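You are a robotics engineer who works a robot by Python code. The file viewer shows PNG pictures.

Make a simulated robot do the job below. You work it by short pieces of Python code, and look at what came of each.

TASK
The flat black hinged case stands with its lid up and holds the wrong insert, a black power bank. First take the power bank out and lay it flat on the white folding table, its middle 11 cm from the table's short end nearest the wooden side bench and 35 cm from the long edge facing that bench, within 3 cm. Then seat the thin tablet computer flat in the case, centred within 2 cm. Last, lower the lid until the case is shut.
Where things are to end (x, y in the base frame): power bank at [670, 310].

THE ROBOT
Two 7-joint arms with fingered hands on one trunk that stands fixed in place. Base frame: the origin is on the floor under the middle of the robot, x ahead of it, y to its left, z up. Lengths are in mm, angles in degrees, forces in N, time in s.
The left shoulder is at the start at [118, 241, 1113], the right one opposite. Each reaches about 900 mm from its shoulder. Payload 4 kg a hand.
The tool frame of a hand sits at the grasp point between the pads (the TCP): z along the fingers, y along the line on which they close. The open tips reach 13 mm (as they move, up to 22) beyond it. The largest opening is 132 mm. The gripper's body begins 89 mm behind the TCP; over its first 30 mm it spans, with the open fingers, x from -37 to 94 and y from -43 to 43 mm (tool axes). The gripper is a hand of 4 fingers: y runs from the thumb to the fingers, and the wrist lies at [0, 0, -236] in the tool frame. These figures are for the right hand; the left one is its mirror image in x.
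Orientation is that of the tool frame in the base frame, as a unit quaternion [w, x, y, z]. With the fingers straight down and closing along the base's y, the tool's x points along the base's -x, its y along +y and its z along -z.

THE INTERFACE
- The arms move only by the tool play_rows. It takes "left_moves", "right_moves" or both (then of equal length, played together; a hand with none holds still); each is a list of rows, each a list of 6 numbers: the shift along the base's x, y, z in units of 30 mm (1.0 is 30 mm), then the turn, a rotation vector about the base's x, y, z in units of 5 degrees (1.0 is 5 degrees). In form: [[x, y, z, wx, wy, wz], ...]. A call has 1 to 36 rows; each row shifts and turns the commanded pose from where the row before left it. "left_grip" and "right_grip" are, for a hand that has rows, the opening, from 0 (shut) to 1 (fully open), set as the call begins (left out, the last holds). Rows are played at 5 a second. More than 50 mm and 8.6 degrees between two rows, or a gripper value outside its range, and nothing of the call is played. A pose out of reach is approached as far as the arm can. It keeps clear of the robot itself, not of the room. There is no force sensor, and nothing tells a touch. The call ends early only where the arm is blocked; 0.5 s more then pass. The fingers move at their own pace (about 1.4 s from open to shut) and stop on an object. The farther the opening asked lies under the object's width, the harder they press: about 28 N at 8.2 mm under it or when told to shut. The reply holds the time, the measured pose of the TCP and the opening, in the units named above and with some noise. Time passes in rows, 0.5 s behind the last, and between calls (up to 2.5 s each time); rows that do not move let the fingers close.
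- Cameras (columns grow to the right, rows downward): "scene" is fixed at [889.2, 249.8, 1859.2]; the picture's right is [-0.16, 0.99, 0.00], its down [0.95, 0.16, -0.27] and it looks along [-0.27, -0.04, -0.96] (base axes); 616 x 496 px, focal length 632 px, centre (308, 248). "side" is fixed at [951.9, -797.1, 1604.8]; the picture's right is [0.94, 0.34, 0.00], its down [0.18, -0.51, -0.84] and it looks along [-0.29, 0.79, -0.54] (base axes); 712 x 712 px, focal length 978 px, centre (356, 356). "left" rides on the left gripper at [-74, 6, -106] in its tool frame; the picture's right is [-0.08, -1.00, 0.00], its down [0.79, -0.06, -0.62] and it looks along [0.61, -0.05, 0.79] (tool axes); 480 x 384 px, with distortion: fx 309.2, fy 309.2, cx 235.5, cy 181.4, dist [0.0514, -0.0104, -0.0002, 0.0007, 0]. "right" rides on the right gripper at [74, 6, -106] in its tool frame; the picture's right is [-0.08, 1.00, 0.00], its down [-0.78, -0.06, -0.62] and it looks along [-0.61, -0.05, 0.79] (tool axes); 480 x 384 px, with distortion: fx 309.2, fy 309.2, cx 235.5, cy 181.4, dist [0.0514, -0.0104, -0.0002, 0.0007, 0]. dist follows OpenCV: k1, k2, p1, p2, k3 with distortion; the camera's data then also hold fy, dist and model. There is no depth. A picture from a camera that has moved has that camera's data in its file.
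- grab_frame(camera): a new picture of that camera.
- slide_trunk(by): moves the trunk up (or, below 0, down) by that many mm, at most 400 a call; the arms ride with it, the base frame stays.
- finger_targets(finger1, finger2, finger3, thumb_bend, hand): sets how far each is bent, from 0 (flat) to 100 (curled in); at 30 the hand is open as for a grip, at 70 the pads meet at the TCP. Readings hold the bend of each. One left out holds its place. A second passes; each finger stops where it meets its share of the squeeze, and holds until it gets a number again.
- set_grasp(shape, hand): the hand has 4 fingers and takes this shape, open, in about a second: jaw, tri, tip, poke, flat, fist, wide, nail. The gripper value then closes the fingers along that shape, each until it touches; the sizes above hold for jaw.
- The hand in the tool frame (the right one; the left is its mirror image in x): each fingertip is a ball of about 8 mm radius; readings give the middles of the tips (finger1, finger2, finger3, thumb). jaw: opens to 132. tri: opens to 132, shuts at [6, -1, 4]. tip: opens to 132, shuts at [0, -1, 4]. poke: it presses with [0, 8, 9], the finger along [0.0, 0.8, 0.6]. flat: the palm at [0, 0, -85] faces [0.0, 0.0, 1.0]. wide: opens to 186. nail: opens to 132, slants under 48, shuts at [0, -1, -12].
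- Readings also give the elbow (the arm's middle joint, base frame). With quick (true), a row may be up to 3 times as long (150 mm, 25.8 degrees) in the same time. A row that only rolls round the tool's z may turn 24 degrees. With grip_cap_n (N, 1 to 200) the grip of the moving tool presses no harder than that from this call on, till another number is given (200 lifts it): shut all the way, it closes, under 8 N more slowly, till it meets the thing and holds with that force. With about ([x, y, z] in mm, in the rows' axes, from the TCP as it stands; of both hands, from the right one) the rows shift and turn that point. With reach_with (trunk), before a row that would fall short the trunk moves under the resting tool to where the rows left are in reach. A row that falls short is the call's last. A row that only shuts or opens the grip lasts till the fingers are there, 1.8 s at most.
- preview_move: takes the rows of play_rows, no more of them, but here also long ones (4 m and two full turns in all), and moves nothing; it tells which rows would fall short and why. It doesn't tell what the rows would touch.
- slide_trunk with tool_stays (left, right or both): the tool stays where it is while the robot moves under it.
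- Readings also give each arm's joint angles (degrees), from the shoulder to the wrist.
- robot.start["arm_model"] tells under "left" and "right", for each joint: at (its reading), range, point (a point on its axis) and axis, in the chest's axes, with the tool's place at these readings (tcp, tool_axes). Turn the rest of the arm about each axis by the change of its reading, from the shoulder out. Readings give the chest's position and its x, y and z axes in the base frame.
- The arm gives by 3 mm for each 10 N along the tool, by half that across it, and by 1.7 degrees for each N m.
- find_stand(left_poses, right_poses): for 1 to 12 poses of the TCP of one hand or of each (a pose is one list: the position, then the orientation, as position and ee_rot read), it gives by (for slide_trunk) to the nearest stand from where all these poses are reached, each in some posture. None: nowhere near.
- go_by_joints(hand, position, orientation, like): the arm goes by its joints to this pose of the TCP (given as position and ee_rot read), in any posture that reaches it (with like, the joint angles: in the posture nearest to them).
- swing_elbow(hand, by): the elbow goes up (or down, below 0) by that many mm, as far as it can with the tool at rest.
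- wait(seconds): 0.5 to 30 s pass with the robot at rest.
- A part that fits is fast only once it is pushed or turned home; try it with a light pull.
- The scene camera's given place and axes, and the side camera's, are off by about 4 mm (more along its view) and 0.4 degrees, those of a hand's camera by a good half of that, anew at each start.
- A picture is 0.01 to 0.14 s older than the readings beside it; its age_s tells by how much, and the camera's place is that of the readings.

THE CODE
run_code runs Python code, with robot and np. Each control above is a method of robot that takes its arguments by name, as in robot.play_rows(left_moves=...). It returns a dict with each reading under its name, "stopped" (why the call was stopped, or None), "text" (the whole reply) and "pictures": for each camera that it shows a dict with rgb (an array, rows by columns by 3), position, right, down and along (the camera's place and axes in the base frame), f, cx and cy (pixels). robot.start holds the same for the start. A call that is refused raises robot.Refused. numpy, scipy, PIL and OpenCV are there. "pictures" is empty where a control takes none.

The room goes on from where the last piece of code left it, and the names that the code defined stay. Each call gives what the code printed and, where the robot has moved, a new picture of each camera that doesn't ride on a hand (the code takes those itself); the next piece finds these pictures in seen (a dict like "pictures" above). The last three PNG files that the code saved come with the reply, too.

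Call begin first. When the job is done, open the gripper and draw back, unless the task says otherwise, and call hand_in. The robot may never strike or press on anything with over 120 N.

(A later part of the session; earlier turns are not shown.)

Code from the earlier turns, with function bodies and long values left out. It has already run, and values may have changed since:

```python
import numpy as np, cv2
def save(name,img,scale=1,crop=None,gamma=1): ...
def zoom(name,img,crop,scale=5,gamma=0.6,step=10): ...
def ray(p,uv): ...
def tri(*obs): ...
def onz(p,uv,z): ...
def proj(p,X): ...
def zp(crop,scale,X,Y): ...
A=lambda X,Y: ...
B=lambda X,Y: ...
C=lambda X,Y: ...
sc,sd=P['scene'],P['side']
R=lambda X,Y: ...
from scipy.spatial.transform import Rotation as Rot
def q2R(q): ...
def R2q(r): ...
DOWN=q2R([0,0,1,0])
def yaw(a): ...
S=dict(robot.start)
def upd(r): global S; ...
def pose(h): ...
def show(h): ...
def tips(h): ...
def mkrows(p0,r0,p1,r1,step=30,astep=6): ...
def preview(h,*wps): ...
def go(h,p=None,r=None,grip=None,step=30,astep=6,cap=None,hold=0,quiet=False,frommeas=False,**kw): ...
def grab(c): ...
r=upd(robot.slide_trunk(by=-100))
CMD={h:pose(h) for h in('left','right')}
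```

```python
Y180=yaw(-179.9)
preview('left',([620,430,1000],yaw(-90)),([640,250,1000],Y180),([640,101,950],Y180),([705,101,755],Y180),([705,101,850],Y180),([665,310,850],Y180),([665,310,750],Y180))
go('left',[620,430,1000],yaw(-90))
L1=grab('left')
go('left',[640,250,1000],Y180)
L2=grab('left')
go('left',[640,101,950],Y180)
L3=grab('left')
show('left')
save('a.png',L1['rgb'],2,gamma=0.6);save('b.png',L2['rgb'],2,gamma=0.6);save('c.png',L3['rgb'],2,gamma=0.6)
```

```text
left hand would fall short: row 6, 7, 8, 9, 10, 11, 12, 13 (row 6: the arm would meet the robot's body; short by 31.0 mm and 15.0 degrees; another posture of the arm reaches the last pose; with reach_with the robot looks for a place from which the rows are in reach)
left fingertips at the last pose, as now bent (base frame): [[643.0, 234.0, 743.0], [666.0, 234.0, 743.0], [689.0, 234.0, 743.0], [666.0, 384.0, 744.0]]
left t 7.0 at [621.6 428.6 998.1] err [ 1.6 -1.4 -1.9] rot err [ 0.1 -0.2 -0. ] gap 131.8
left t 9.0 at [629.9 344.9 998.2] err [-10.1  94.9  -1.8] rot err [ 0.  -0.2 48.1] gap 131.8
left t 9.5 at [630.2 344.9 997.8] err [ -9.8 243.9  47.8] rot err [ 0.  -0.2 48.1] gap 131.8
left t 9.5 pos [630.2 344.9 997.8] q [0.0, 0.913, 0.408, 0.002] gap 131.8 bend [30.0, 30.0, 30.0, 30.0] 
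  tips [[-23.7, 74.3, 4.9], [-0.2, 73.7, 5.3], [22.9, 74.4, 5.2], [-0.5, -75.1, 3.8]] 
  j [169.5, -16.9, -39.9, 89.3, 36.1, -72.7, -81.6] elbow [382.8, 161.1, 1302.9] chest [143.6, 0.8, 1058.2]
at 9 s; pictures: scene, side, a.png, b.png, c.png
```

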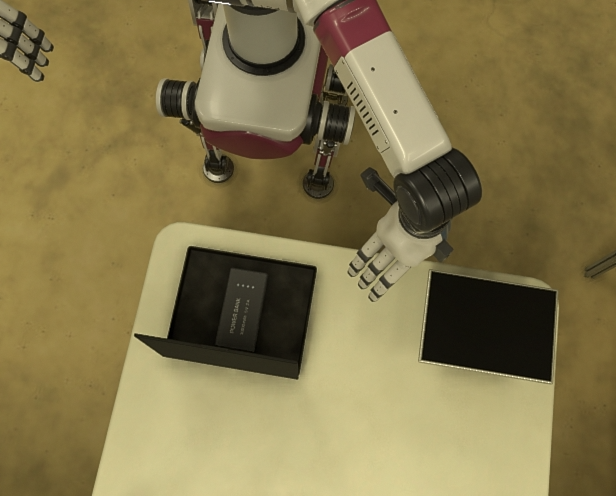

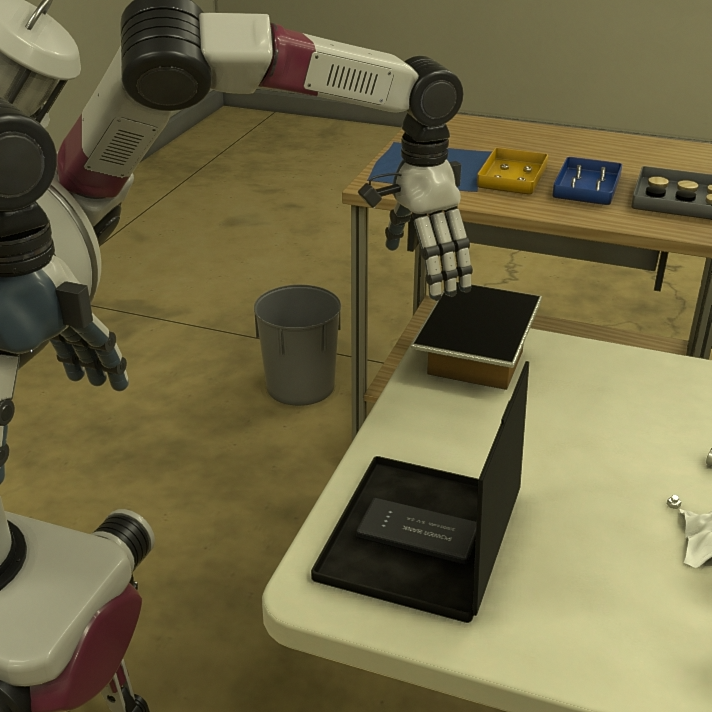

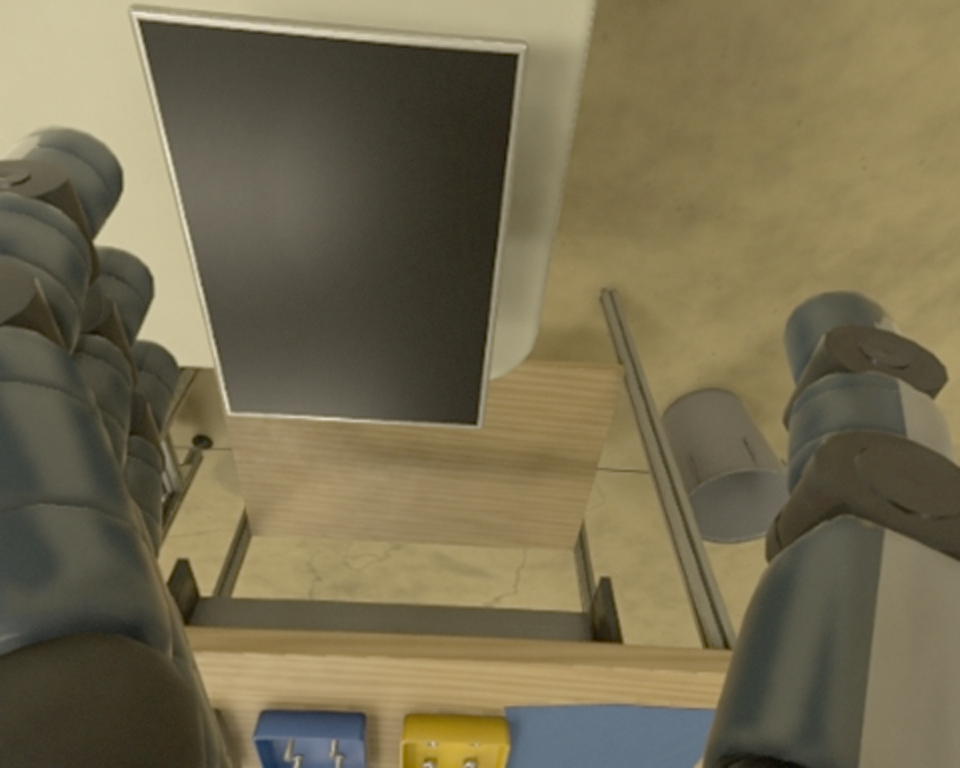

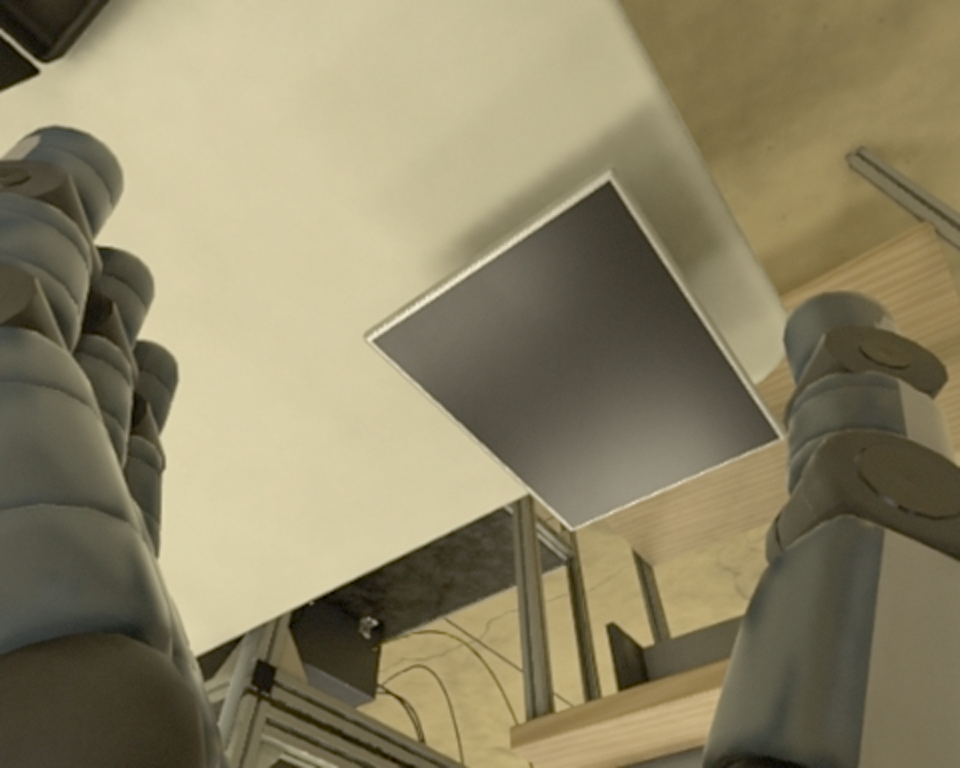

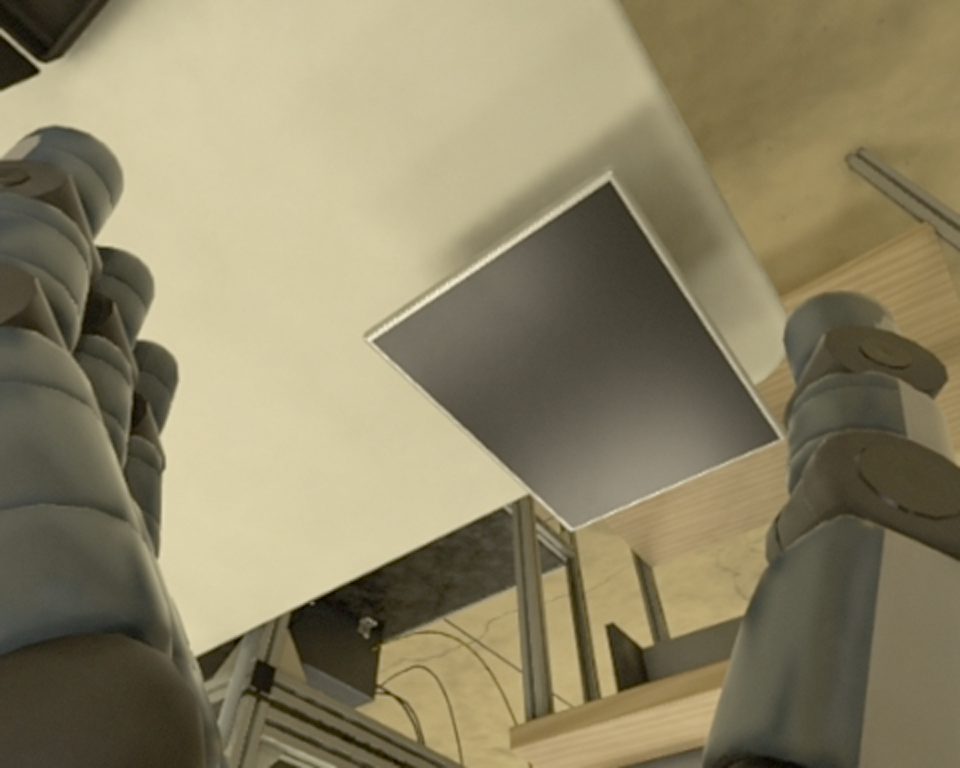

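```python
class Short(Exception): pass
def go(h,p=None,r=None,grip=None,step=30,astep=6,cap=None,hold=0,quiet=False,frommeas=False,**kw):
    p0,r0=pose(h) if frommeas else CMD[h]
    p1=p0 if p is None else np.array(p,float); r1=r0 if r is None else r
    rows=mkrows(p0,r0,p1,r1,step,astep)+[[0]*6]*hold
    res=None
    while rows:
        a={h+'_moves':rows[:36]};rows=rows[36:]
        if grip is not None: a[h+'_grip']=grip
        if cap is not None: a['grip_cap_n']=cap
        a.update(kw)
        res=upd(robot.play_rows(**a))
        if res['stopped'] or 'out of reach' in res['text'] or 'short' in res['text'] or 'block' in res['text']:
            print(res['text']);CMD[h]=pose(h);raise Short()
    CMD[h]=(p1,r1)
    pm,rm=pose(h)
    if not quiet: print(h,'t',S['t'],'at',pm,'err',np.round(pm-p1,1),'rot err',np.round((rm*r1.inv()).as_rotvec(degrees=True),1),'gap',S[h+'_finger_gap'])
    return res
r=upd(robot.swing_elbow(hand='left',by=-120));print(r['text'])
CMD={h:pose(h) for h in('left','right')}
preview('left',([640,250,1000],Y180),([640,101,950],Y180),([705,101,755],Y180),([705,101,850],Y180),([665,310,850],Y180),([665,310,750],Y180))
```

```text
t: 9.9
left_position: [629.0, 344.7, 997.7]
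left_ee_rot: [0.0, 0.913, 0.409, 0.002]
left_finger_gap: 131.8
left_shape: jaw
left_bend: [30.0, 30.0, 30.0, 30.0]
left_fingertips: [[-23.7, 74.3, 4.9], [-0.2, 73.7, 5.3], [22.9, 74.4, 5.2], [-0.5, -75.1, 3.8]]
left_joint angles: [169.5, -16.9, -39.9, 89.3, 36.1, -72.7, -81.6]
left_elbow: [382.8, 161.1, 1302.9]
left hand out of reach, approached as far as the arm can: row 1
right_position: [481.4, -260.4, 1118.3]
right_ee_rot: [-0.001, 0.0, 1.0, 0.0]
right_finger_gap: 132.1
right_shape: jaw
right_bend: [30.0, 30.0, 30.0, 30.0]
right_fingertips: [[22.9, 74.2, 5.1], [0.5, 73.9, 5.1], [-23.3, 74.1, 4.7], [-0.9, -74.4, 4.1]]
right_joint angles: [170.2, 52.4, 76.4, 107.1, -49.4, -108.8, -32.4]
right_elbow: [304.1, -496.0, 1234.7]
trunk travel left (down, up): [-70.0, 281.0]
chest position: [143.7, 0.8, 1058.2]
chest axes: [[0.8985, 0.0, -0.439], [0.0, 1.0, 0.0], [0.439, 0.0, 0.8985]]
left hand would fall short: row 1, 2, 3, 4, 5, 6, 7, 8 (row 1: the arm would meet the robot's body; short by 47.0 mm and 24.0 degrees; another posture of the arm reaches the last pose; with reach_with the robot looks for a place from which the rows are in reach)
left fingertips at the last pose, as now bent (base frame): [[644.0, 235.0, 745.0], [667.0, 235.0, 745.0], [690.0, 235.0, 745.0], [667.0, 385.0, 746.0]]
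at 10 s; pictures: scene, side
```

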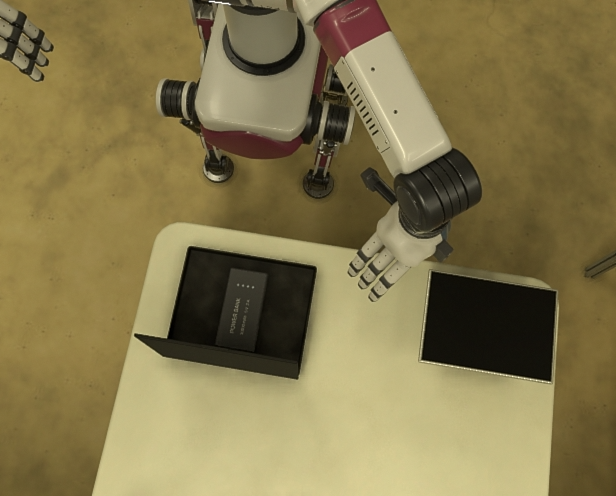

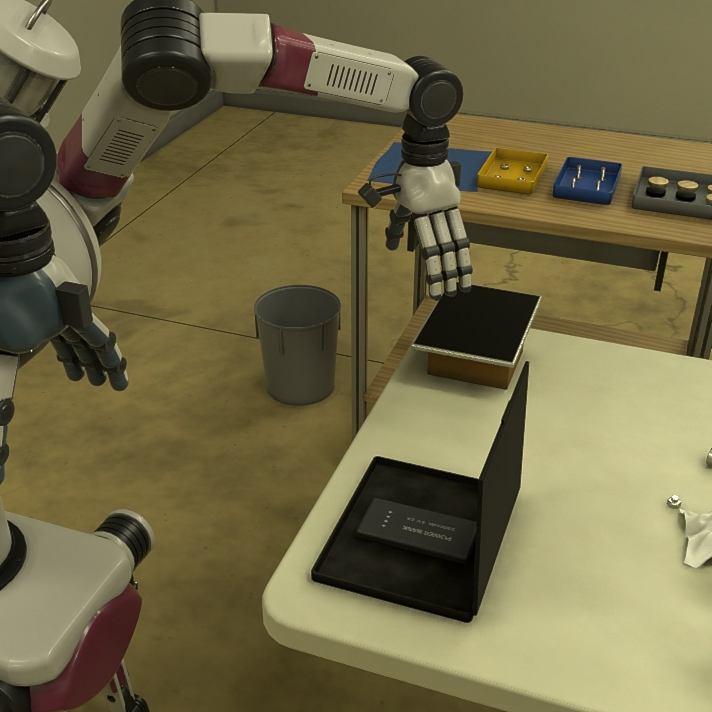

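```python
from scipy.optimize import least_squares
AM=robot.start['arm_model']
def chest():
    return np.array(S['chest position']),np.array(S['chest axes']).T
def fk(h,q,full=False):
    m=AM[h];Rr=np.eye(3);t=np.zeros(3);pts=[]
    for i in range(7):
        ax=np.array(m['axis'][i]);ax/=np.linalg.norm(ax);pt=np.array(m['point'][i])
        pts.append(Rr@pt+t)
        Ri=Rot.from_rotvec(ax*np.radians(q[i]-m['at'][i])).as_matrix()
        t=Rr@(pt-Ri@pt)+t;Rr=Rr@Ri
    c,Cm=chest()
    p=c+Cm@(Rr@np.array(m['tcp'])+t);Rt=Cm@Rr@np.array(m['tool_axes']).T
    if full: return p,Rot.from_matrix(Rt),[c+Cm@x for x in pts]
    return p,Rot.from_matrix(Rt)
print(fk('left',S['left_joint angles'],True),S['left_position'])
def ik(h,p,r,q0,fix=None):
    rg=np.array(AM[h]['range'])
    def f(q):
        pp,rr=fk(h,q)
        e=list(pp-np.array(p))+list((rr*r.inv()).as_rotvec()*300)
        if fix: e.append((q[fix[0]]-fix[1])*2)
        return np.array(e+list((q-q0)*0.001))
    s=least_squares(f,np.clip(q0,rg[:,0]+.1,rg[:,1]-.1),bounds=(rg[:,0],rg[:,1]))
    return s.x,np.linalg.norm(s.fun[:6])
for p,r in [pose('left'),([630,345,900],pose('left')[1]),([640,101,950],Y180),([705,101,755],Y180)]:
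    print(p);q=np.array(S['left_joint angles'])
    for j2 in range(-20,70,10):
        q,e=ik('left',p,r,q,(1,j2));print(j2,np.round(q),round(e,1),np.round(fk('left',q,True)[2][3]))
```

```text
(array([629.2513984 , 344.74142294, 996.80616507]), Rotation.from_matrix(array([[ 6.67185853e-01,  7.44890375e-01,  1.16929668e-03],
                            [ 7.44891228e-01, -6.67184318e-01, -1.46431398e-03],
                            [-3.10616981e-04,  1.84796841e-03, -9.99998244e-01]])), [array([ 161.67,  171.  , 1049.42]), array([ 161.67,  242.  , 1049.42]), array([ 220.32028943,  212.02923698, 1128.58850768]), array([ 379.25880315,  160.85031865, 1303.89426627]), array([ 470.78958334,  213.68176939, 1297.32540976]), array([ 629.00562031,  345.09597907, 1233.19329026]), array([ 629.06825352,  345.01044163, 1178.24505137])]) [629.0, 344.7, 997.7]
[629.  344.7 997.7]
-20 [167. -20. -45.  89.  41. -75. -85.] 0.0 [ 387.  145. 1291.]
-10 [170. -14. -37.  88.  33. -72. -79.] 6.3 [ 379.  174. 1308.]
0 [170. -11. -34.  85.  29. -72. -76.] 16.7 [ 382.  195. 1310.]
10 [170.  -5. -28.  81.  21. -73. -70.] 29.2 [ 385.  225. 1311.]
20 [170.  34.  30.  82. -44. -82. -22.] 25.3 [ 355.  422. 1271.]
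30 [170.  39.  35.  86. -50. -83. -18.] 13.7 [ 345.  444. 1260.]
40 [170.  43.  38.  89. -53. -84. -16.] 3.6 [ 337.  460. 1250.]
50 [160.  50.  57.  89. -64. -93. -10.] 0.0 [ 346.  489. 1204.]
60 [ 138.   55.   90.   91.  -77. -107.   -4.] 4.2 [ 367.  506. 1131.]
[630, 345, 900]
-20 [160. -20. -42.  96.  48. -63. -89.] 0.0 [ 416.  144. 1260.]
-10 [167. -10. -28.  96.  31. -55. -78.] 0.0 [ 397.  196. 1297.]
0 [170.  -1. -19.  95.  15. -51. -66.] 3.1 [ 387.  244. 1310.]
10 [170.   7. -10.  93.   1. -52. -55.] 13.5 [ 386.  289. 1307.]
20 [170.  22.   6.  92. -27. -56. -33.] 16.1 [ 374.  369. 1290.]
30 [170.  32.  17.  95. -42. -61. -23.] 6.3 [ 359.  417. 1271.]
40 [168.  40.  26.  96. -52. -66. -16.] 0.0 [ 351.  452. 1246.]
50 [158.  50.  45.  96. -65. -77.  -9.] 0.0 [ 352.  491. 1192.]
60 [127.  58.  90.  97. -84. -98.  -3.] 1.5 [ 364.  518. 1087.]
[640, 101, 950]
-20 [170. -21.  -2.  80.  20. -67. -88.] 26.3 [ 375.  120. 1291.]
-10 [170.  -4.  20.  84.  -9. -63. -67.] 14.1 [ 386.  205. 1309.]
0 [170.   2.  26.  87. -19. -62. -60.] 3.0 [ 386.  238. 1311.]
10 [165.  10.  38.  88. -33. -66. -49.] 0.0 [ 402.  283. 1293.]
20 [154.  20.  57.  88. -53. -77. -37.] 0.0 [ 432.  335. 1242.]
30 [132.  27.  90.  89. -76. -97. -27.] 2.8 [ 469.  369. 1138.]
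40 [132.  28.  90.  91. -76. -96. -27.] 10.0 [ 466.  378. 1137.]
50 [132.  30.  90.  92. -76. -95. -26.] 17.2 [ 462.  386. 1136.]
60 [132.  31.  90.  94. -76. -94. -26.] 24.3 [ 458.  395. 1135.]
[705, 101, 755]
-20 [147. -20.  -3.  74.  18. -47. -86.] 0.0 [ 455.  126. 1187.]
-10 [146. -10.  11.  74.  -6. -46. -71.] 0.0 [ 469.  177. 1191.]
0 [143.  -0.  26.  74. -31. -49. -57.] 0.0 [ 481.  229. 1178.]
10 [136.  10.  43.  74. -54. -58. -45.] 0.0 [ 491.  281. 1143.]
20 [118.  20.  77.  74. -85. -78. -37.] 0.0 [ 494.  332. 1053.]
30 [110.  22.  90.  76. -95. -86. -36.] 7.0 [ 489.  345. 1014.]
40 [110.  24.  90.  79. -95. -85. -35.] 14.4 [ 485.  355. 1015.]
50 [110.  26.  90.  81. -95. -84. -35.] 21.7 [ 482.  364. 1015.]
60 [110.  27.  90.  83. -95. -83. -34.] 28.8 [ 478.  373. 1015.]
at 10 s; pictures: none, as the robot has not moved
```

```python
for z in (900,870):
    preview('left',([650,340,z],yaw(-150)),([660,250,z],Y180),([660,101,z],Y180),([705,101,755],Y180),([705,101,850],Y180),([665,310,850],Y180),([665,310,750],Y180))
```

```text
left hand would fall short: row 3 (row 3: the arm would meet the robot's body; short by 87.0 mm and 0.0 degrees; another posture of the arm reaches the last pose; with reach_with the robot looks for a place from which the rows are in reach)
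left fingertips at the last pose, as now bent (base frame): [[644.0, 235.0, 745.0], [667.0, 235.0, 745.0], [690.0, 235.0, 745.0], [667.0, 385.0, 746.0]]
left hand would fall short: row 3 (row 3: the arm would meet the robot's body; short by 86.0 mm and 0.0 degrees; another posture of the arm reaches the last pose; with reach_with the robot looks for a place from which the rows are in reach)
left fingertips at the last pose, as now bent (base frame): [[644.0, 235.0, 745.0], [667.0, 235.0, 745.0], [690.0, 235.0, 745.0], [667.0, 385.0, 746.0]]
at 10 s; pictures: scene, side
```

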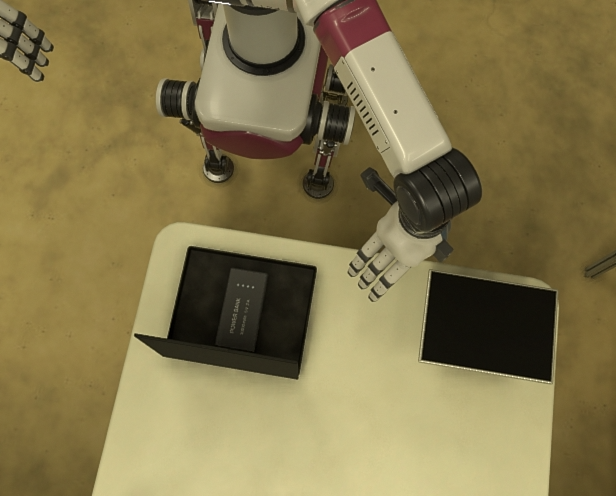

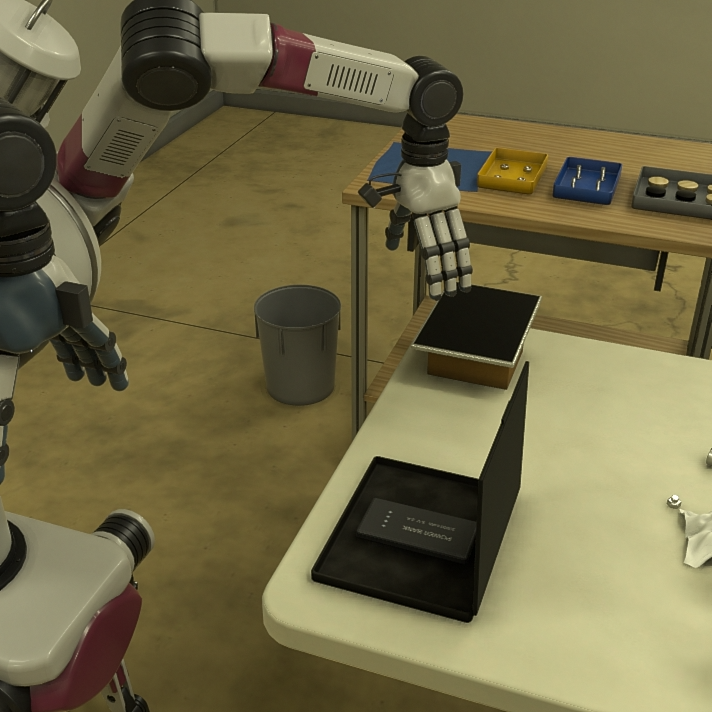

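```python
q0=np.array(S['left_joint angles'])
tp,tr=[600,330,1000],yaw(-150)
for j2 in (45,50,55):
    q1,e=ik('left',tp,tr,np.array([160,50,57,89,-64,-93,-10.]),(1,j2));print(np.round(q1),e)
q1,e=ik('left',tp,tr,np.array([160,50,57,89,-64,-93,-10.]),(1,50))
for s in np.linspace(0,1,11):
    p,r,pts=fk('left',q0+(q1-q0)*s,True);print(np.round(p),np.round(r.apply([0,0,1]),2),np.round(pts[3]))
```

```text
[170.  48.  45.  96. -57. -87. -27.] 3.17833694126272
[168.  50.  49.  97. -60. -89. -25.] 1.5178771018423926e-05
[154.  55.  70.  97. -68. -99. -20.] 2.6771536212803633e-05
[629. 345. 997.] [ 0. -0. -1.] [ 379.  161. 1304.]
[599. 334. 959.] [-0.17 -0.07 -0.98] [ 386.  197. 1307.]
[572. 321. 934.] [-0.31 -0.12 -0.94] [ 390.  232. 1307.]
[551. 310. 920.] [-0.42 -0.13 -0.9 ] [ 392.  268. 1305.]
[537. 300. 914.] [-0.48 -0.12 -0.87] [ 390.  303. 1300.]
[531. 294. 914.] [-0.51 -0.09 -0.86] [ 386.  337. 1293.]
[533. 292. 919.] [-0.49 -0.06 -0.87] [ 379.  371. 1283.]
[543. 293. 929.] [-0.42 -0.03 -0.91] [ 370.  403. 1272.]
[559. 299. 945.] [-0.32 -0.01 -0.95] [ 358.  434. 1258.]
[579. 311. 969.] [-0.17 -0.   -0.99] [ 343.  463. 1242.]
[ 600.  330. 1000.] [-0.  0. -1.] [ 325.  490. 1224.]
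at 10 s; pictures: none, as the robot has not moved
```

```python
tp,tr=[590,310,920],yaw(-150)
q1,e=ik('left',tp,tr,np.array([160,50,57,89,-64,-93,-10.]),(1,48));print(np.round(q1),e)
for s in np.linspace(0,1,6):
    p,r,pts=fk('left',q0+(q1-q0)*s,True);print(np.round(p),np.round(r.apply([0,0,1]),2),np.round(pts[3]))
try:
    r=upd(robot.go_by_joints(hand='left',position=tp,orientation=R2q(tr),like=[float(x) for x in q1]));print(r['text'])
except robot.Refused as e: print('refused',e)
CMD={h:pose(h) for h in('left','right')}
preview('left',([640,250,930],Y180),([640,101,930],Y180),([705,101,755],Y180),([705,101,850],Y180),([665,310,850],Y180),([665,310,750],Y180))
```

```text
[167.  48.  39. 106. -61. -75. -21.] 2.289699319074208e-05
[629. 345. 997.] [ 0. -0. -1.] [ 379.  161. 1304.]
[568. 339. 927.] [-0.29 -0.09 -0.95] [ 390.  231. 1307.]
[527. 326. 892.] [-0.46 -0.08 -0.88] [ 391.  300. 1300.]
[517. 315. 878.] [-0.47 -0.03 -0.88] [ 382.  367. 1283.]
[541. 307. 884.] [-0.31  0.01 -0.95] [ 362.  429. 1258.]
[590. 310. 920.] [-0.  0. -1.] [ 333.  484. 1225.]
t: 13.5
left_position: [590.3, 309.3, 918.3]
left_ee_rot: [0.0, 0.966, 0.26, 0.001]
left_finger_gap: 131.8
left_shape: jaw
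left_bend: [30.0, 30.0, 30.0, 30.0]
left_fingertips: [[-23.7, 74.3, 4.9], [-0.2, 73.7, 5.3], [22.9, 74.4, 5.2], [-0.5, -75.1, 3.8]]
left_joint angles: [164.5, 50.4, 43.7, 106.1, -63.8, -77.7, -19.2]
left_elbow: [333.7, 491.6, 1210.4]
right_position: [481.6, -260.3, 1118.1]
right_ee_rot: [-0.002, 0.0, 1.0, 0.0]
right_finger_gap: 132.1
right_shape: jaw
right_bend: [30.0, 30.0, 30.0, 30.0]
right_fingertips: [[22.9, 74.2, 5.1], [0.5, 73.9, 5.1], [-23.3, 74.1, 4.7], [-0.9, -74.4, 4.1]]
right_joint angles: [170.2, 52.5, 76.9, 107.1, -49.4, -109.1, -32.2]
right_elbow: [305.3, -494.9, 1233.3]
trunk travel left (down, up): [-70.0, 281.0]
chest position: [144.1, -0.5, 1056.9]
chest axes: [[0.8967, 0.0, -0.4426], [0.0, 1.0, 0.0], [0.4426, 0.0, 0.8967]]
every row is in reach
left fingertips at the last pose, as now bent (base frame): [[642.0, 237.0, 747.0], [665.0, 237.0, 747.0], [688.0, 237.0, 747.0], [665.0, 387.0, 748.0]]
at 13 s; pictures: scene, side
```

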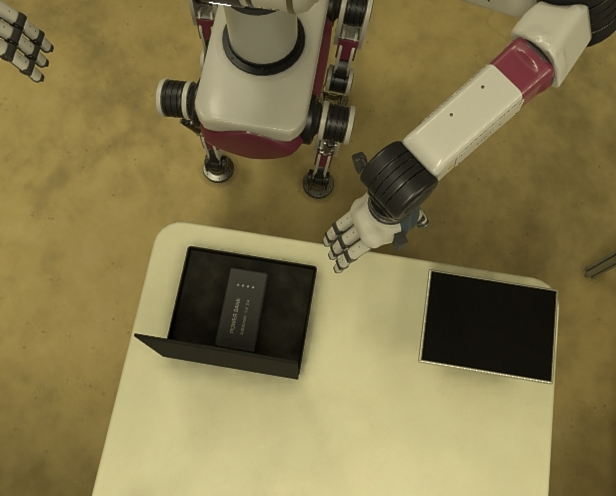

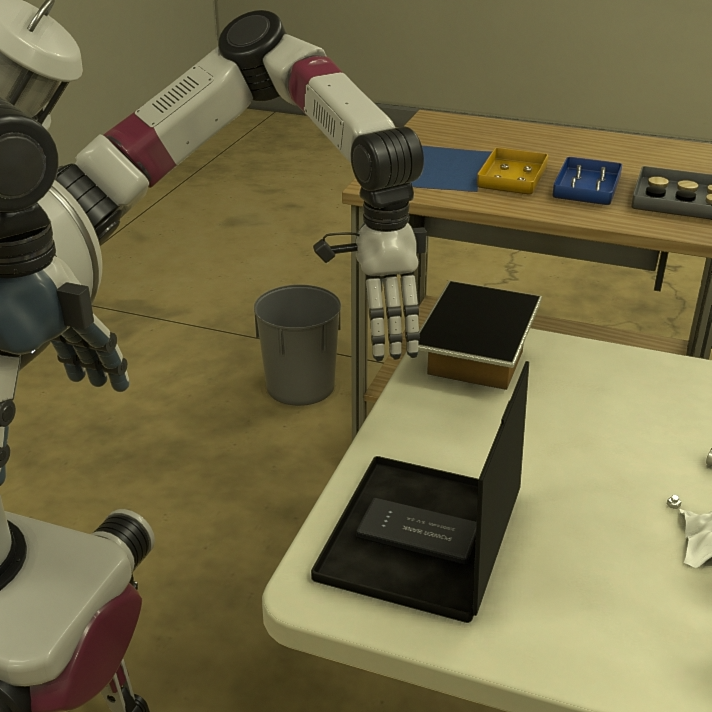

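```python
go('left',[620,200,900],Y180);L2=grab('left')
go('left',[620,101,900],Y180);L3=grab('left')
go('left',[620,101,820],Y180);L4=grab('left')
show('left')
save('a.png',L2['rgb'],2,gamma=0.5);save('b.png',L3['rgb'],2,gamma=0.5);save('c.png',L4['rgb'],2,gamma=0.5)
```

```text
left t 15.7 at [619.6 200.3 901.5] err [-0.4  0.3  1.5] rot err [-0.2  0.1 -0.2] gap 131.8
left t 17.0 at [619.9 102.2 899.3] err [-0.1  1.2 -0.7] rot err [-0.   0.2 -0.2] gap 131.8
left t 18.1 at [617.9 102.2 822.8] err [-2.1  1.2  2.8] rot err [0.1 0.1 0. ] gap 131.8
left t 18.1 pos [617.9 102.2 822.8] q [-0.001, 1.0, 0.001, -0.001] gap 131.8 bend [30.0, 30.0, 30.0, 30.0] 
  tips [[-23.7, 74.3, 4.9], [-0.2, 73.7, 5.3], [22.9, 74.4, 5.2], [-0.5, -75.1, 3.8]] 
  j [140.4, 23.8, 58.3, 98.1, -69.0, -67.3, -26.3] elbow [465.2, 356.7, 1170.5] chest [143.9, -0.1, 1059.2]
at 18 s; pictures: scene, side, a.png, b.png, c.png
```

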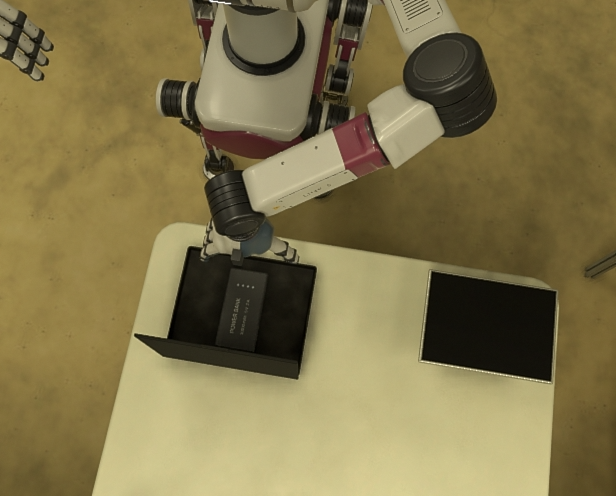

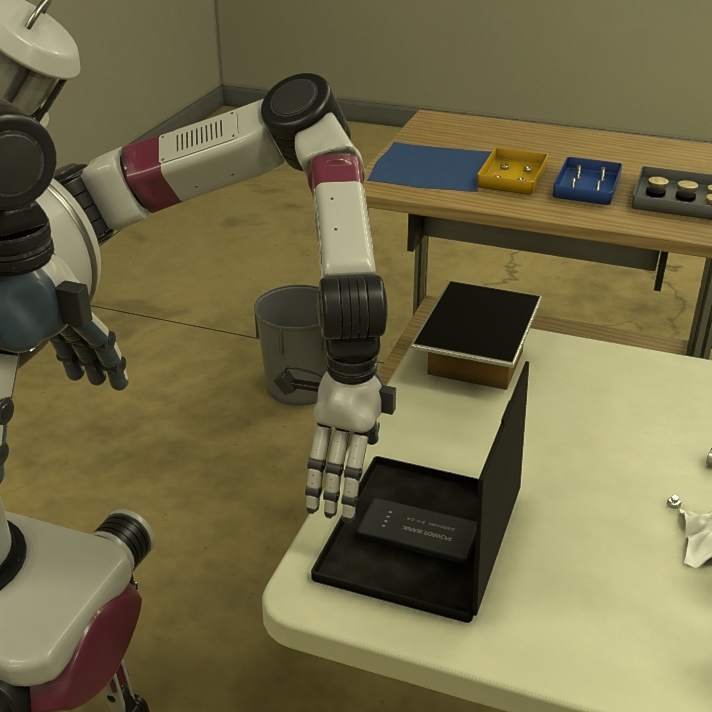

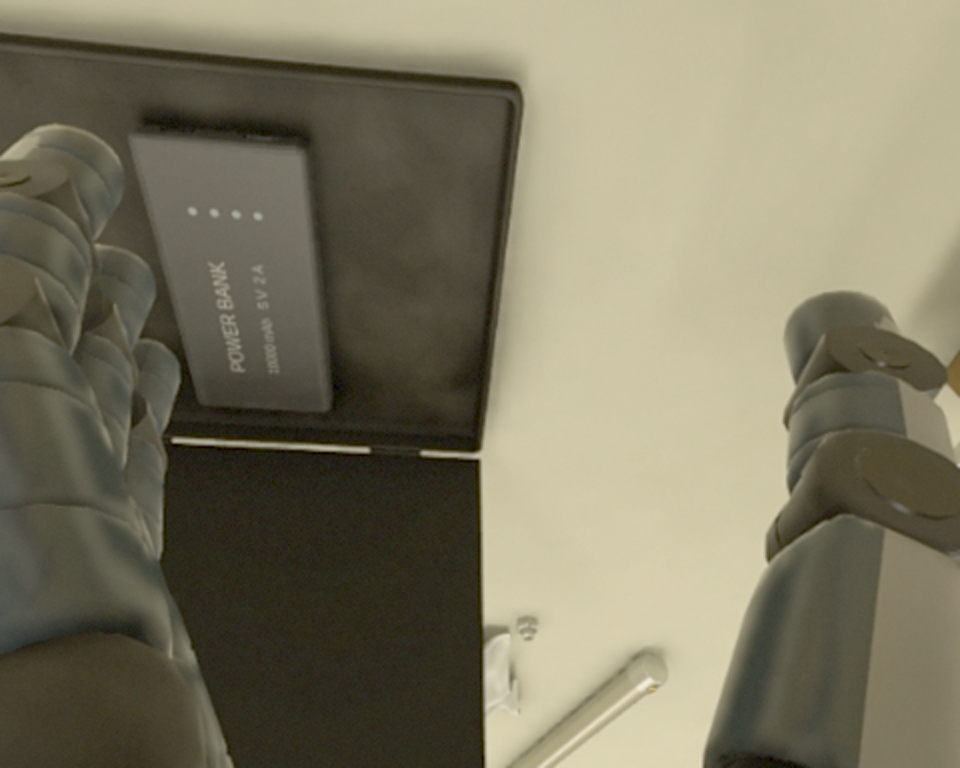

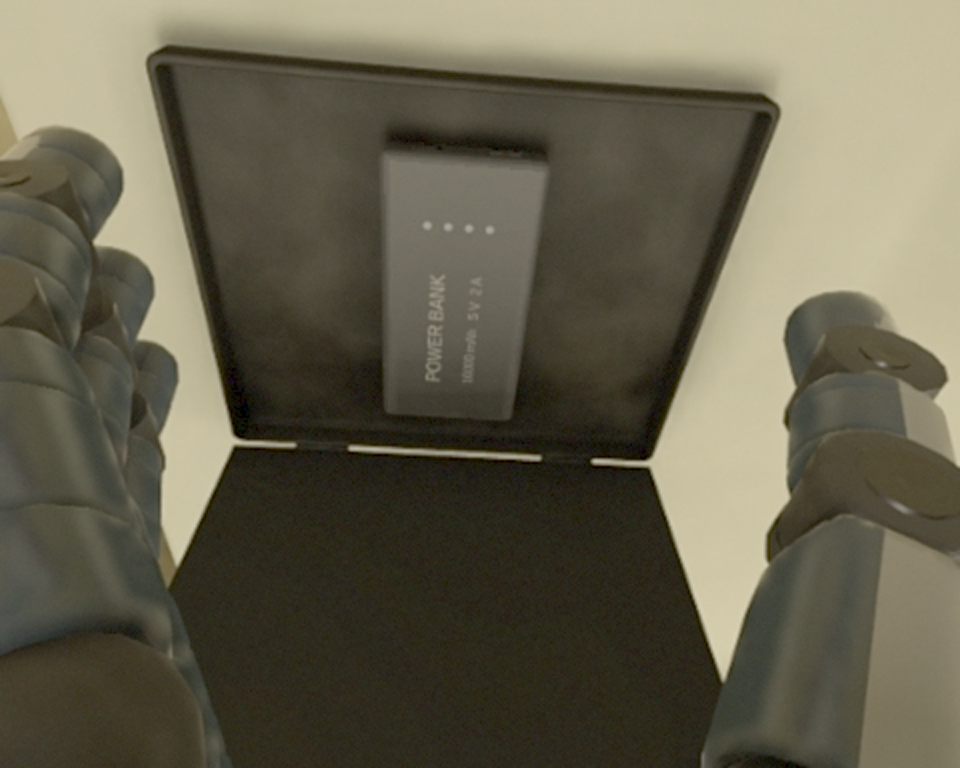

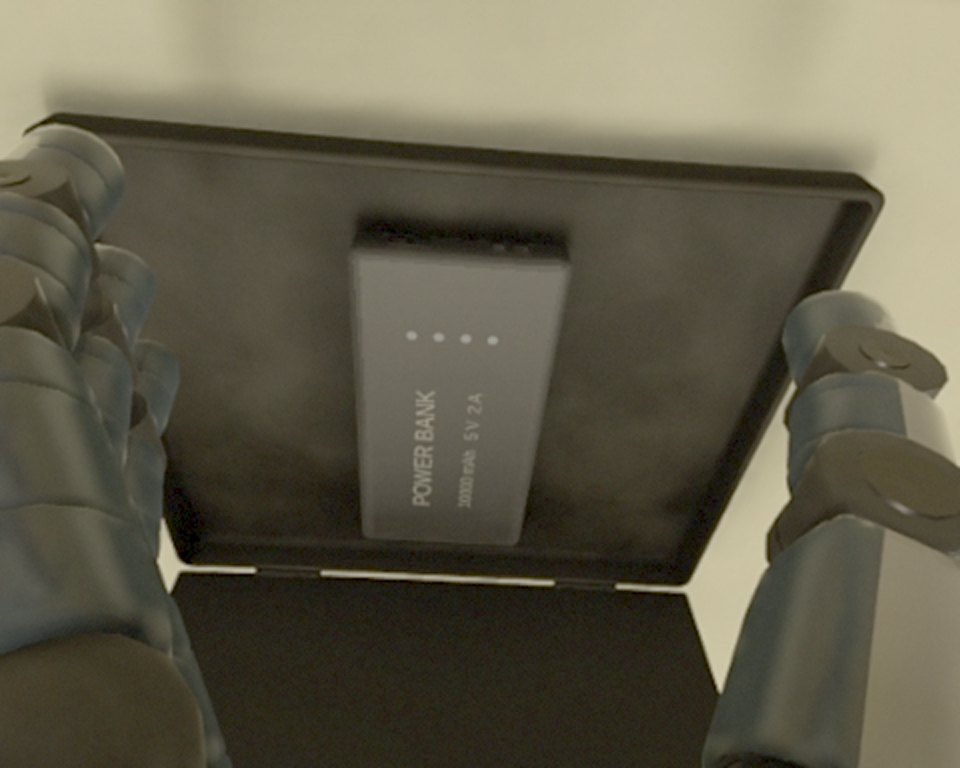

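```python
print('led1',tri((L2,R(192,211)),(L3,R(427,226)),(L4,R(411,335.5))))
print('led4',tri((L2,R(258,216)),(L3,R(490,230)),(L4,R(492.5,340.5))))
print('led1+side',tri((L2,R(192,211)),(L3,R(427,226)),(L4,R(411,335.5)),(sd,B(335,703)),(sc,A(591,274))))
zt=tri((L2,R(192,211)),(L3,R(427,226)),(L4,R(411,335.5)))[0][2]
print('bank corners',[onz(L4,R(*u),zt) for u in [(351,250),(570,263),(520,545),(362,538)]])
print('bank corners',[onz(L3,R(*u),zt) for u in [(383,152),(548,162),(513,420),(384,413)]])
print('lid bottom left corner',tri((L2,R(481,460)),(L3,R(651,467)),(L4,R(686,594))))
print('hinge l',tri((L2,R(421,454)),(L3,R(592,462)),(L4,R(616,586))))
print('tablet',tri((L1,R(130,9)),(sd,C(742,562)),(sc,zp((400,250),6,115,670))),tri((L1,R(527,44)),(sd,C(127,450)),(sc,zp((400,250),6,176,117))))
print('tablet',tri((L1,R(226,415)),(sd,C(912,155)),(sc,zp((400,250),6,912,802))),tri((L1,R(484,428)),(sd,C(360,65)),(sc,zp((400,250),6,948,240))))
zoom('a.png',L4['rgb'],(330,60,460,180),8,gamma=0.45)
zoom('b.png',L4['rgb'],(240,230,380,320),8,gamma=0.4)
zoom('c.png',L2['rgb'],(150,20,290,250),5,gamma=0.4)
```

```text
led1 (array([668.1,  85. , 756. ]), array([0.5, 0.8, 1. ]))
led4 (array([667.7, 112.7, 756.4]), array([0.4, 0.7, 1. ]))
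led1+side (array([667.7,  85.9, 758.1]), array([0.7, 0.9, 1.7, 2.9, 0.8]))
bank corners [array([636.5,  66.7, 756. ]), array([635.7, 134.2, 756. ]), array([779.2, 136.7, 756. ]), array([779.6,  65.8, 756. ])]
bank corners [array([638.3,  66.2, 756. ]), array([637.1, 133.5, 756. ]), array([781.2, 136.5, 756. ]), array([781.5,  65.3, 756. ])]
lid bottom left corner (array([812.4, 221.9, 755.3]), array([0.4, 0.2, 0.6]))
hinge l (array([811. , 186.9, 754.6]), array([0.6, 0.8, 1.3]))
tablet (array([758.6, 409.3, 825.2]), array([2.5, 3.2, 1.1])) (array([602.8, 407.7, 826.7]), array([2.6, 2.7, 0.8]))
tablet (array([758.9, 624.5, 825.9]), array([2.4, 3.8, 1.6])) (array([602.5, 624.5, 825.7]), array([4.3, 4.5, 0.3]))
at 18 s; pictures: a.png, b.png, c.png
```

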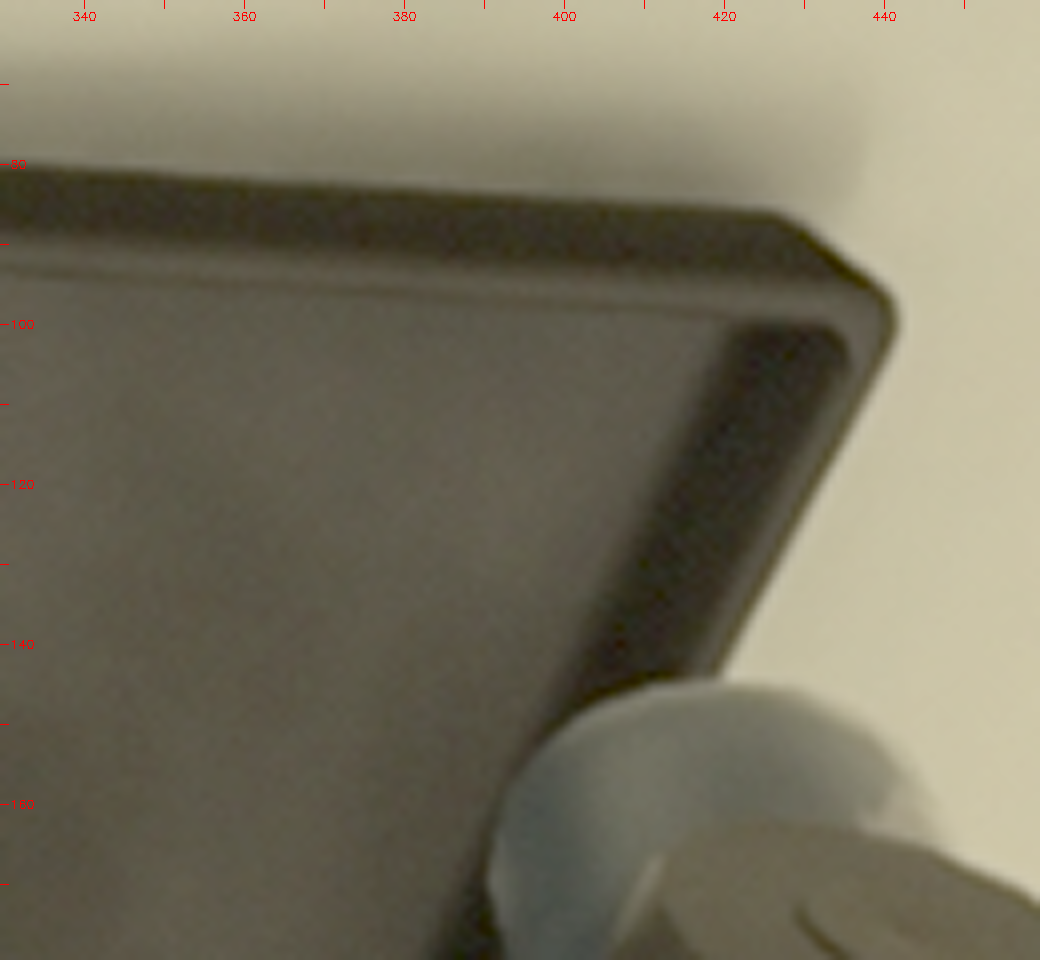

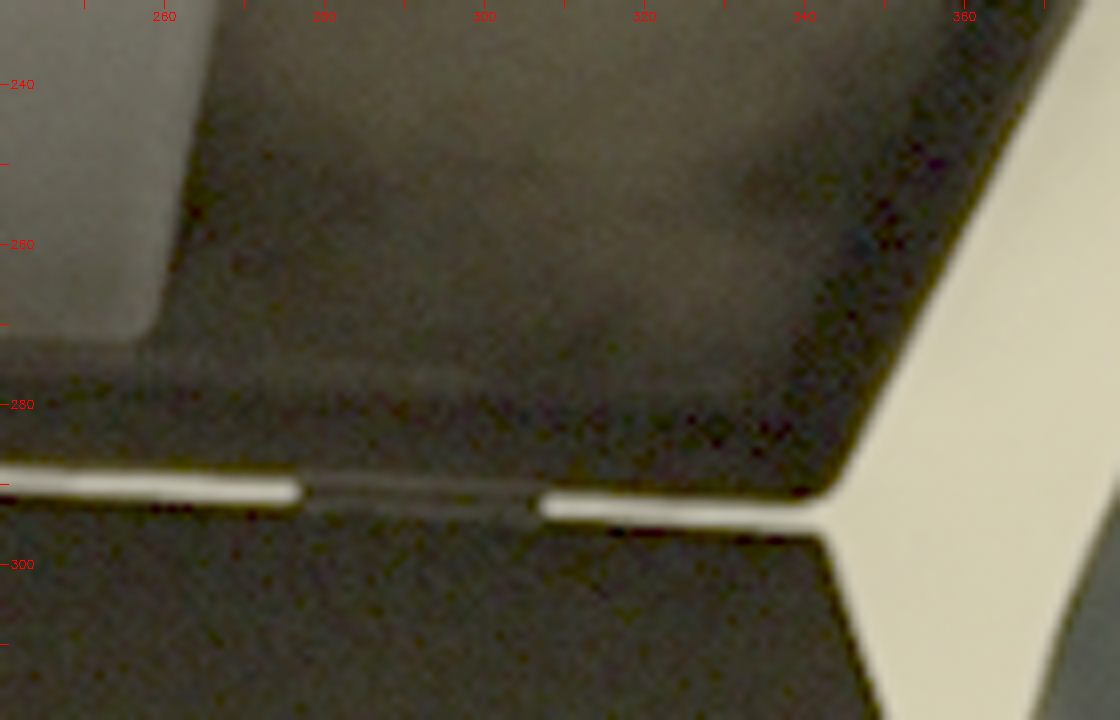

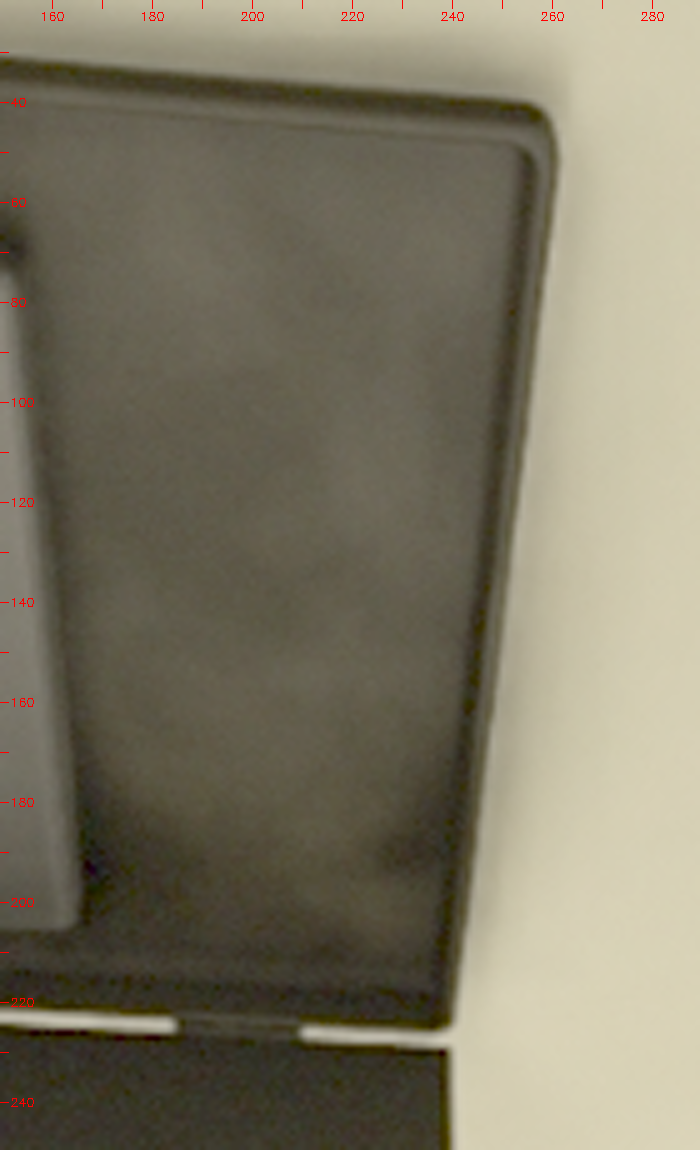

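```python
Za=lambda X,Y: zp((330,60),8,X,Y); Zb=lambda X,Y: zp((240,230),8,X,Y); Zc=lambda X,Y: zp((150,20),5,X,Y)
def onx(p,uv,x):
    o,d=ray(p,uv);return np.round(o+d*(x-o[0])/d[0],1)
def ony(p,uv,y):
    o,d=ray(p,uv);return np.round(o+d*(y-o[1])/d[1],1)
print('inner corner',tri((L4,Za(838,332)),(L2,Zc(532,152))))
for z in (754,756):
    print('z',z)
    o=onz(L4,Za(400,258),z);print('near outer',o,'near inner',onz(L4,Za(400,300),z),'wall bottom',onx(L4,Za(400,192),o[0]))
    o=onz(L4,Za(765,515),z);print('left outer',onz(L4,Za(798,525),z),'left inner',o,'floor',ony(L4,Za(635,500),o[1]))
    o=onz(L4,Zb(100,467),z);print('far outer',o,'far floor',onx(L4,Zb(100,385),o[0]-3.5))
    print('L3',[onz(L3,R(*u),z) for u in [(146,62),(780,112),(655,455),(234,434)]])
    print('L2', onz(L2,Zc(555,170),z),onz(L2,Zc(452,1020),z))
# side view heights
print('case corner bottom', ony(sd,B(360,1007),-17.5), ony(sd,B(360,968),-17.5))
o=onz(sd,B(450,787),758.5);print('bank edge',o,ony(sd,B(447,812),o[1]))
o=onz(sd,C(430,502),827);print('tablet edge',o,ony(sd,C(428,530),o[1]))
print('block',onz(sd,C(225,625),742),onz(sd,C(703,716),742),onz(sd,C(797,487),742))
```

```text
inner corner (array([611.7, 216.6, 754.9]), array([0.7, 0.7]))
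z 754
near outer [607.9 184.1 754. ] near inner [611.  185.3 754. ] wall bottom [607.9 189.1 740.3]
left outer [626.5 221.6 754. ] left inner [625.8 218.8 754. ] floor [632.6 218.8 738.2]
far outer [807.2 133.  754. ] far floor [803.7 133.1 745. ]
L3 [array([613.6, -20.9, 754. ]), array([612.3, 220.5, 754. ]), array([803.9, 222.5, 754. ]), array([805.8, -19.2, 754. ])]
L2 [615.  220.4 754. ] [804.2 220.8 754. ]
z 756
near outer [607.2 183.1 756. ] near inner [610.2 184.2 756. ] wall bottom [607.2 188.1 742.4]
left outer [625.5 220.2 756. ] left inner [624.9 217.4 756. ] floor [631.6 217.4 740.4]
far outer [804.1 132.6 756. ] far floor [800.6 132.6 747.2]
L3 [array([613.1, -19.9, 756. ]), array([611.8, 219.5, 756. ]), array([801.9, 221.5, 756. ]), array([803.7, -18.3, 756. ])]
L2 [614.5 220.2 756. ] [802.1 220.6 756. ]
case corner bottom [713.  -17.5 742.9] [712.7 -17.5 758.8]
bank edge [715.3  63.8 758.5] [714.6  63.8 747.8]
tablet edge [683.3 409.8 827. ] [683.2 409.8 818.7]
block [618.1 463.9 742. ] [746.9 464.9 742. ] [747.1 583.4 742. ]
at 18 s; pictures: none, as the robot has not moved
```

```python
go('left',[660,101,840],Y180)
for g in (0.8,0.7,0.6,0.52,0.45,0.68):
    go('left',grip=g,quiet=True)
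    print(g,S['left_finger_gap'],S['left_bend'],S['left_fingertips'])
r=upd(robot.set_grasp(shape='wide',hand='left'))
for g in (1,0.92,0.88,0.84,0.8,0.76):
    go('left',grip=g,quiet=True)
    print('wide',g,S['left_finger_gap'],S['left_bend'],S['left_fingertips'])
go('left',grip=0.84,quiet=True)
W=grab('left');save('a.png',W['rgb'],2,gamma=0.5)
```

```text
left t 18.9 at [659.8 101.2 842.2] err [-0.2  0.2  2.2] rot err [-0.   0.2  0. ] gap 131.8
0.8 101.7 [40.0, 40.0, 40.0, 40.0] [[-23.5, 58.5, 5.9], [0.0, 58.5, 6.1], [22.7, 57.6, 5.5], [-0.3, -57.2, 4.5]]
0.7 90.5 [42.0, 42.0, 42.0, 44.0] [[-22.8, 54.5, 6.2], [0.4, 54.0, 5.5], [23.3, 54.2, 5.7], [-0.2, -53.7, 4.0]]
0.6 78.2 [46.0, 46.0, 46.0, 47.0] [[-22.8, 46.6, 5.0], [0.2, 46.8, 5.0], [23.3, 46.8, 4.7], [0.2, -48.5, 4.5]]
0.52 67.1 [50.0, 50.0, 50.0, 50.0] [[-22.9, 42.6, 4.9], [0.4, 42.1, 5.3], [23.3, 41.6, 5.1], [-0.4, -42.7, 4.1]]
0.45 58.5 [52.0, 52.0, 52.0, 52.0] [[-22.5, 36.8, 4.4], [-0.8, 36.6, 4.4], [23.3, 37.2, 4.4], [-0.2, -38.5, 3.3]]
0.68 84.5 [43.0, 43.0, 43.0, 45.0] [[-23.2, 52.6, 4.5], [0.0, 52.7, 4.7], [24.5, 53.4, 5.1], [-0.2, -54.2, 2.7]]
wide 1 185.6 [2.0, 2.0, 2.0, 0.0] [[-23.0, 101.2, -13.8], [0.3, 102.1, -12.9], [22.8, 102.2, -12.7], [-0.5, -101.8, -16.0]]
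wide 0.92 171.0 [12.0, 12.0, 12.0, 0.0] [[-22.3, 93.3, -8.0], [0.3, 93.1, -7.2], [22.6, 93.6, -6.7], [-0.6, -93.6, -8.3]]
wide 0.88 164.7 [16.0, 16.0, 16.0, 3.0] [[-23.8, 89.1, -5.3], [-0.3, 89.7, -4.6], [22.8, 89.2, -4.8], [0.0, -88.9, -6.4]]
wide 0.84 149.0 [20.0, 20.0, 20.0, 12.0] [[-22.5, 85.3, -1.2], [0.4, 85.4, -1.5], [22.9, 85.6, -2.5], [0.1, -88.1, -2.4]]
wide 0.8 147.4 [22.0, 22.0, 22.0, 21.0] [[-23.1, 83.5, 0.6], [0.5, 83.3, 0.9], [22.9, 83.4, 1.3], [-0.4, -81.8, 0.1]]
wide 0.76 139.8 [26.0, 26.0, 26.0, 28.0] [[-23.4, 77.6, 2.6], [-0.1, 77.5, 3.9], [22.9, 77.9, 3.0], [-0.6, -79.0, 0.7]]
at 38 s; pictures: scene, side, a.png
```

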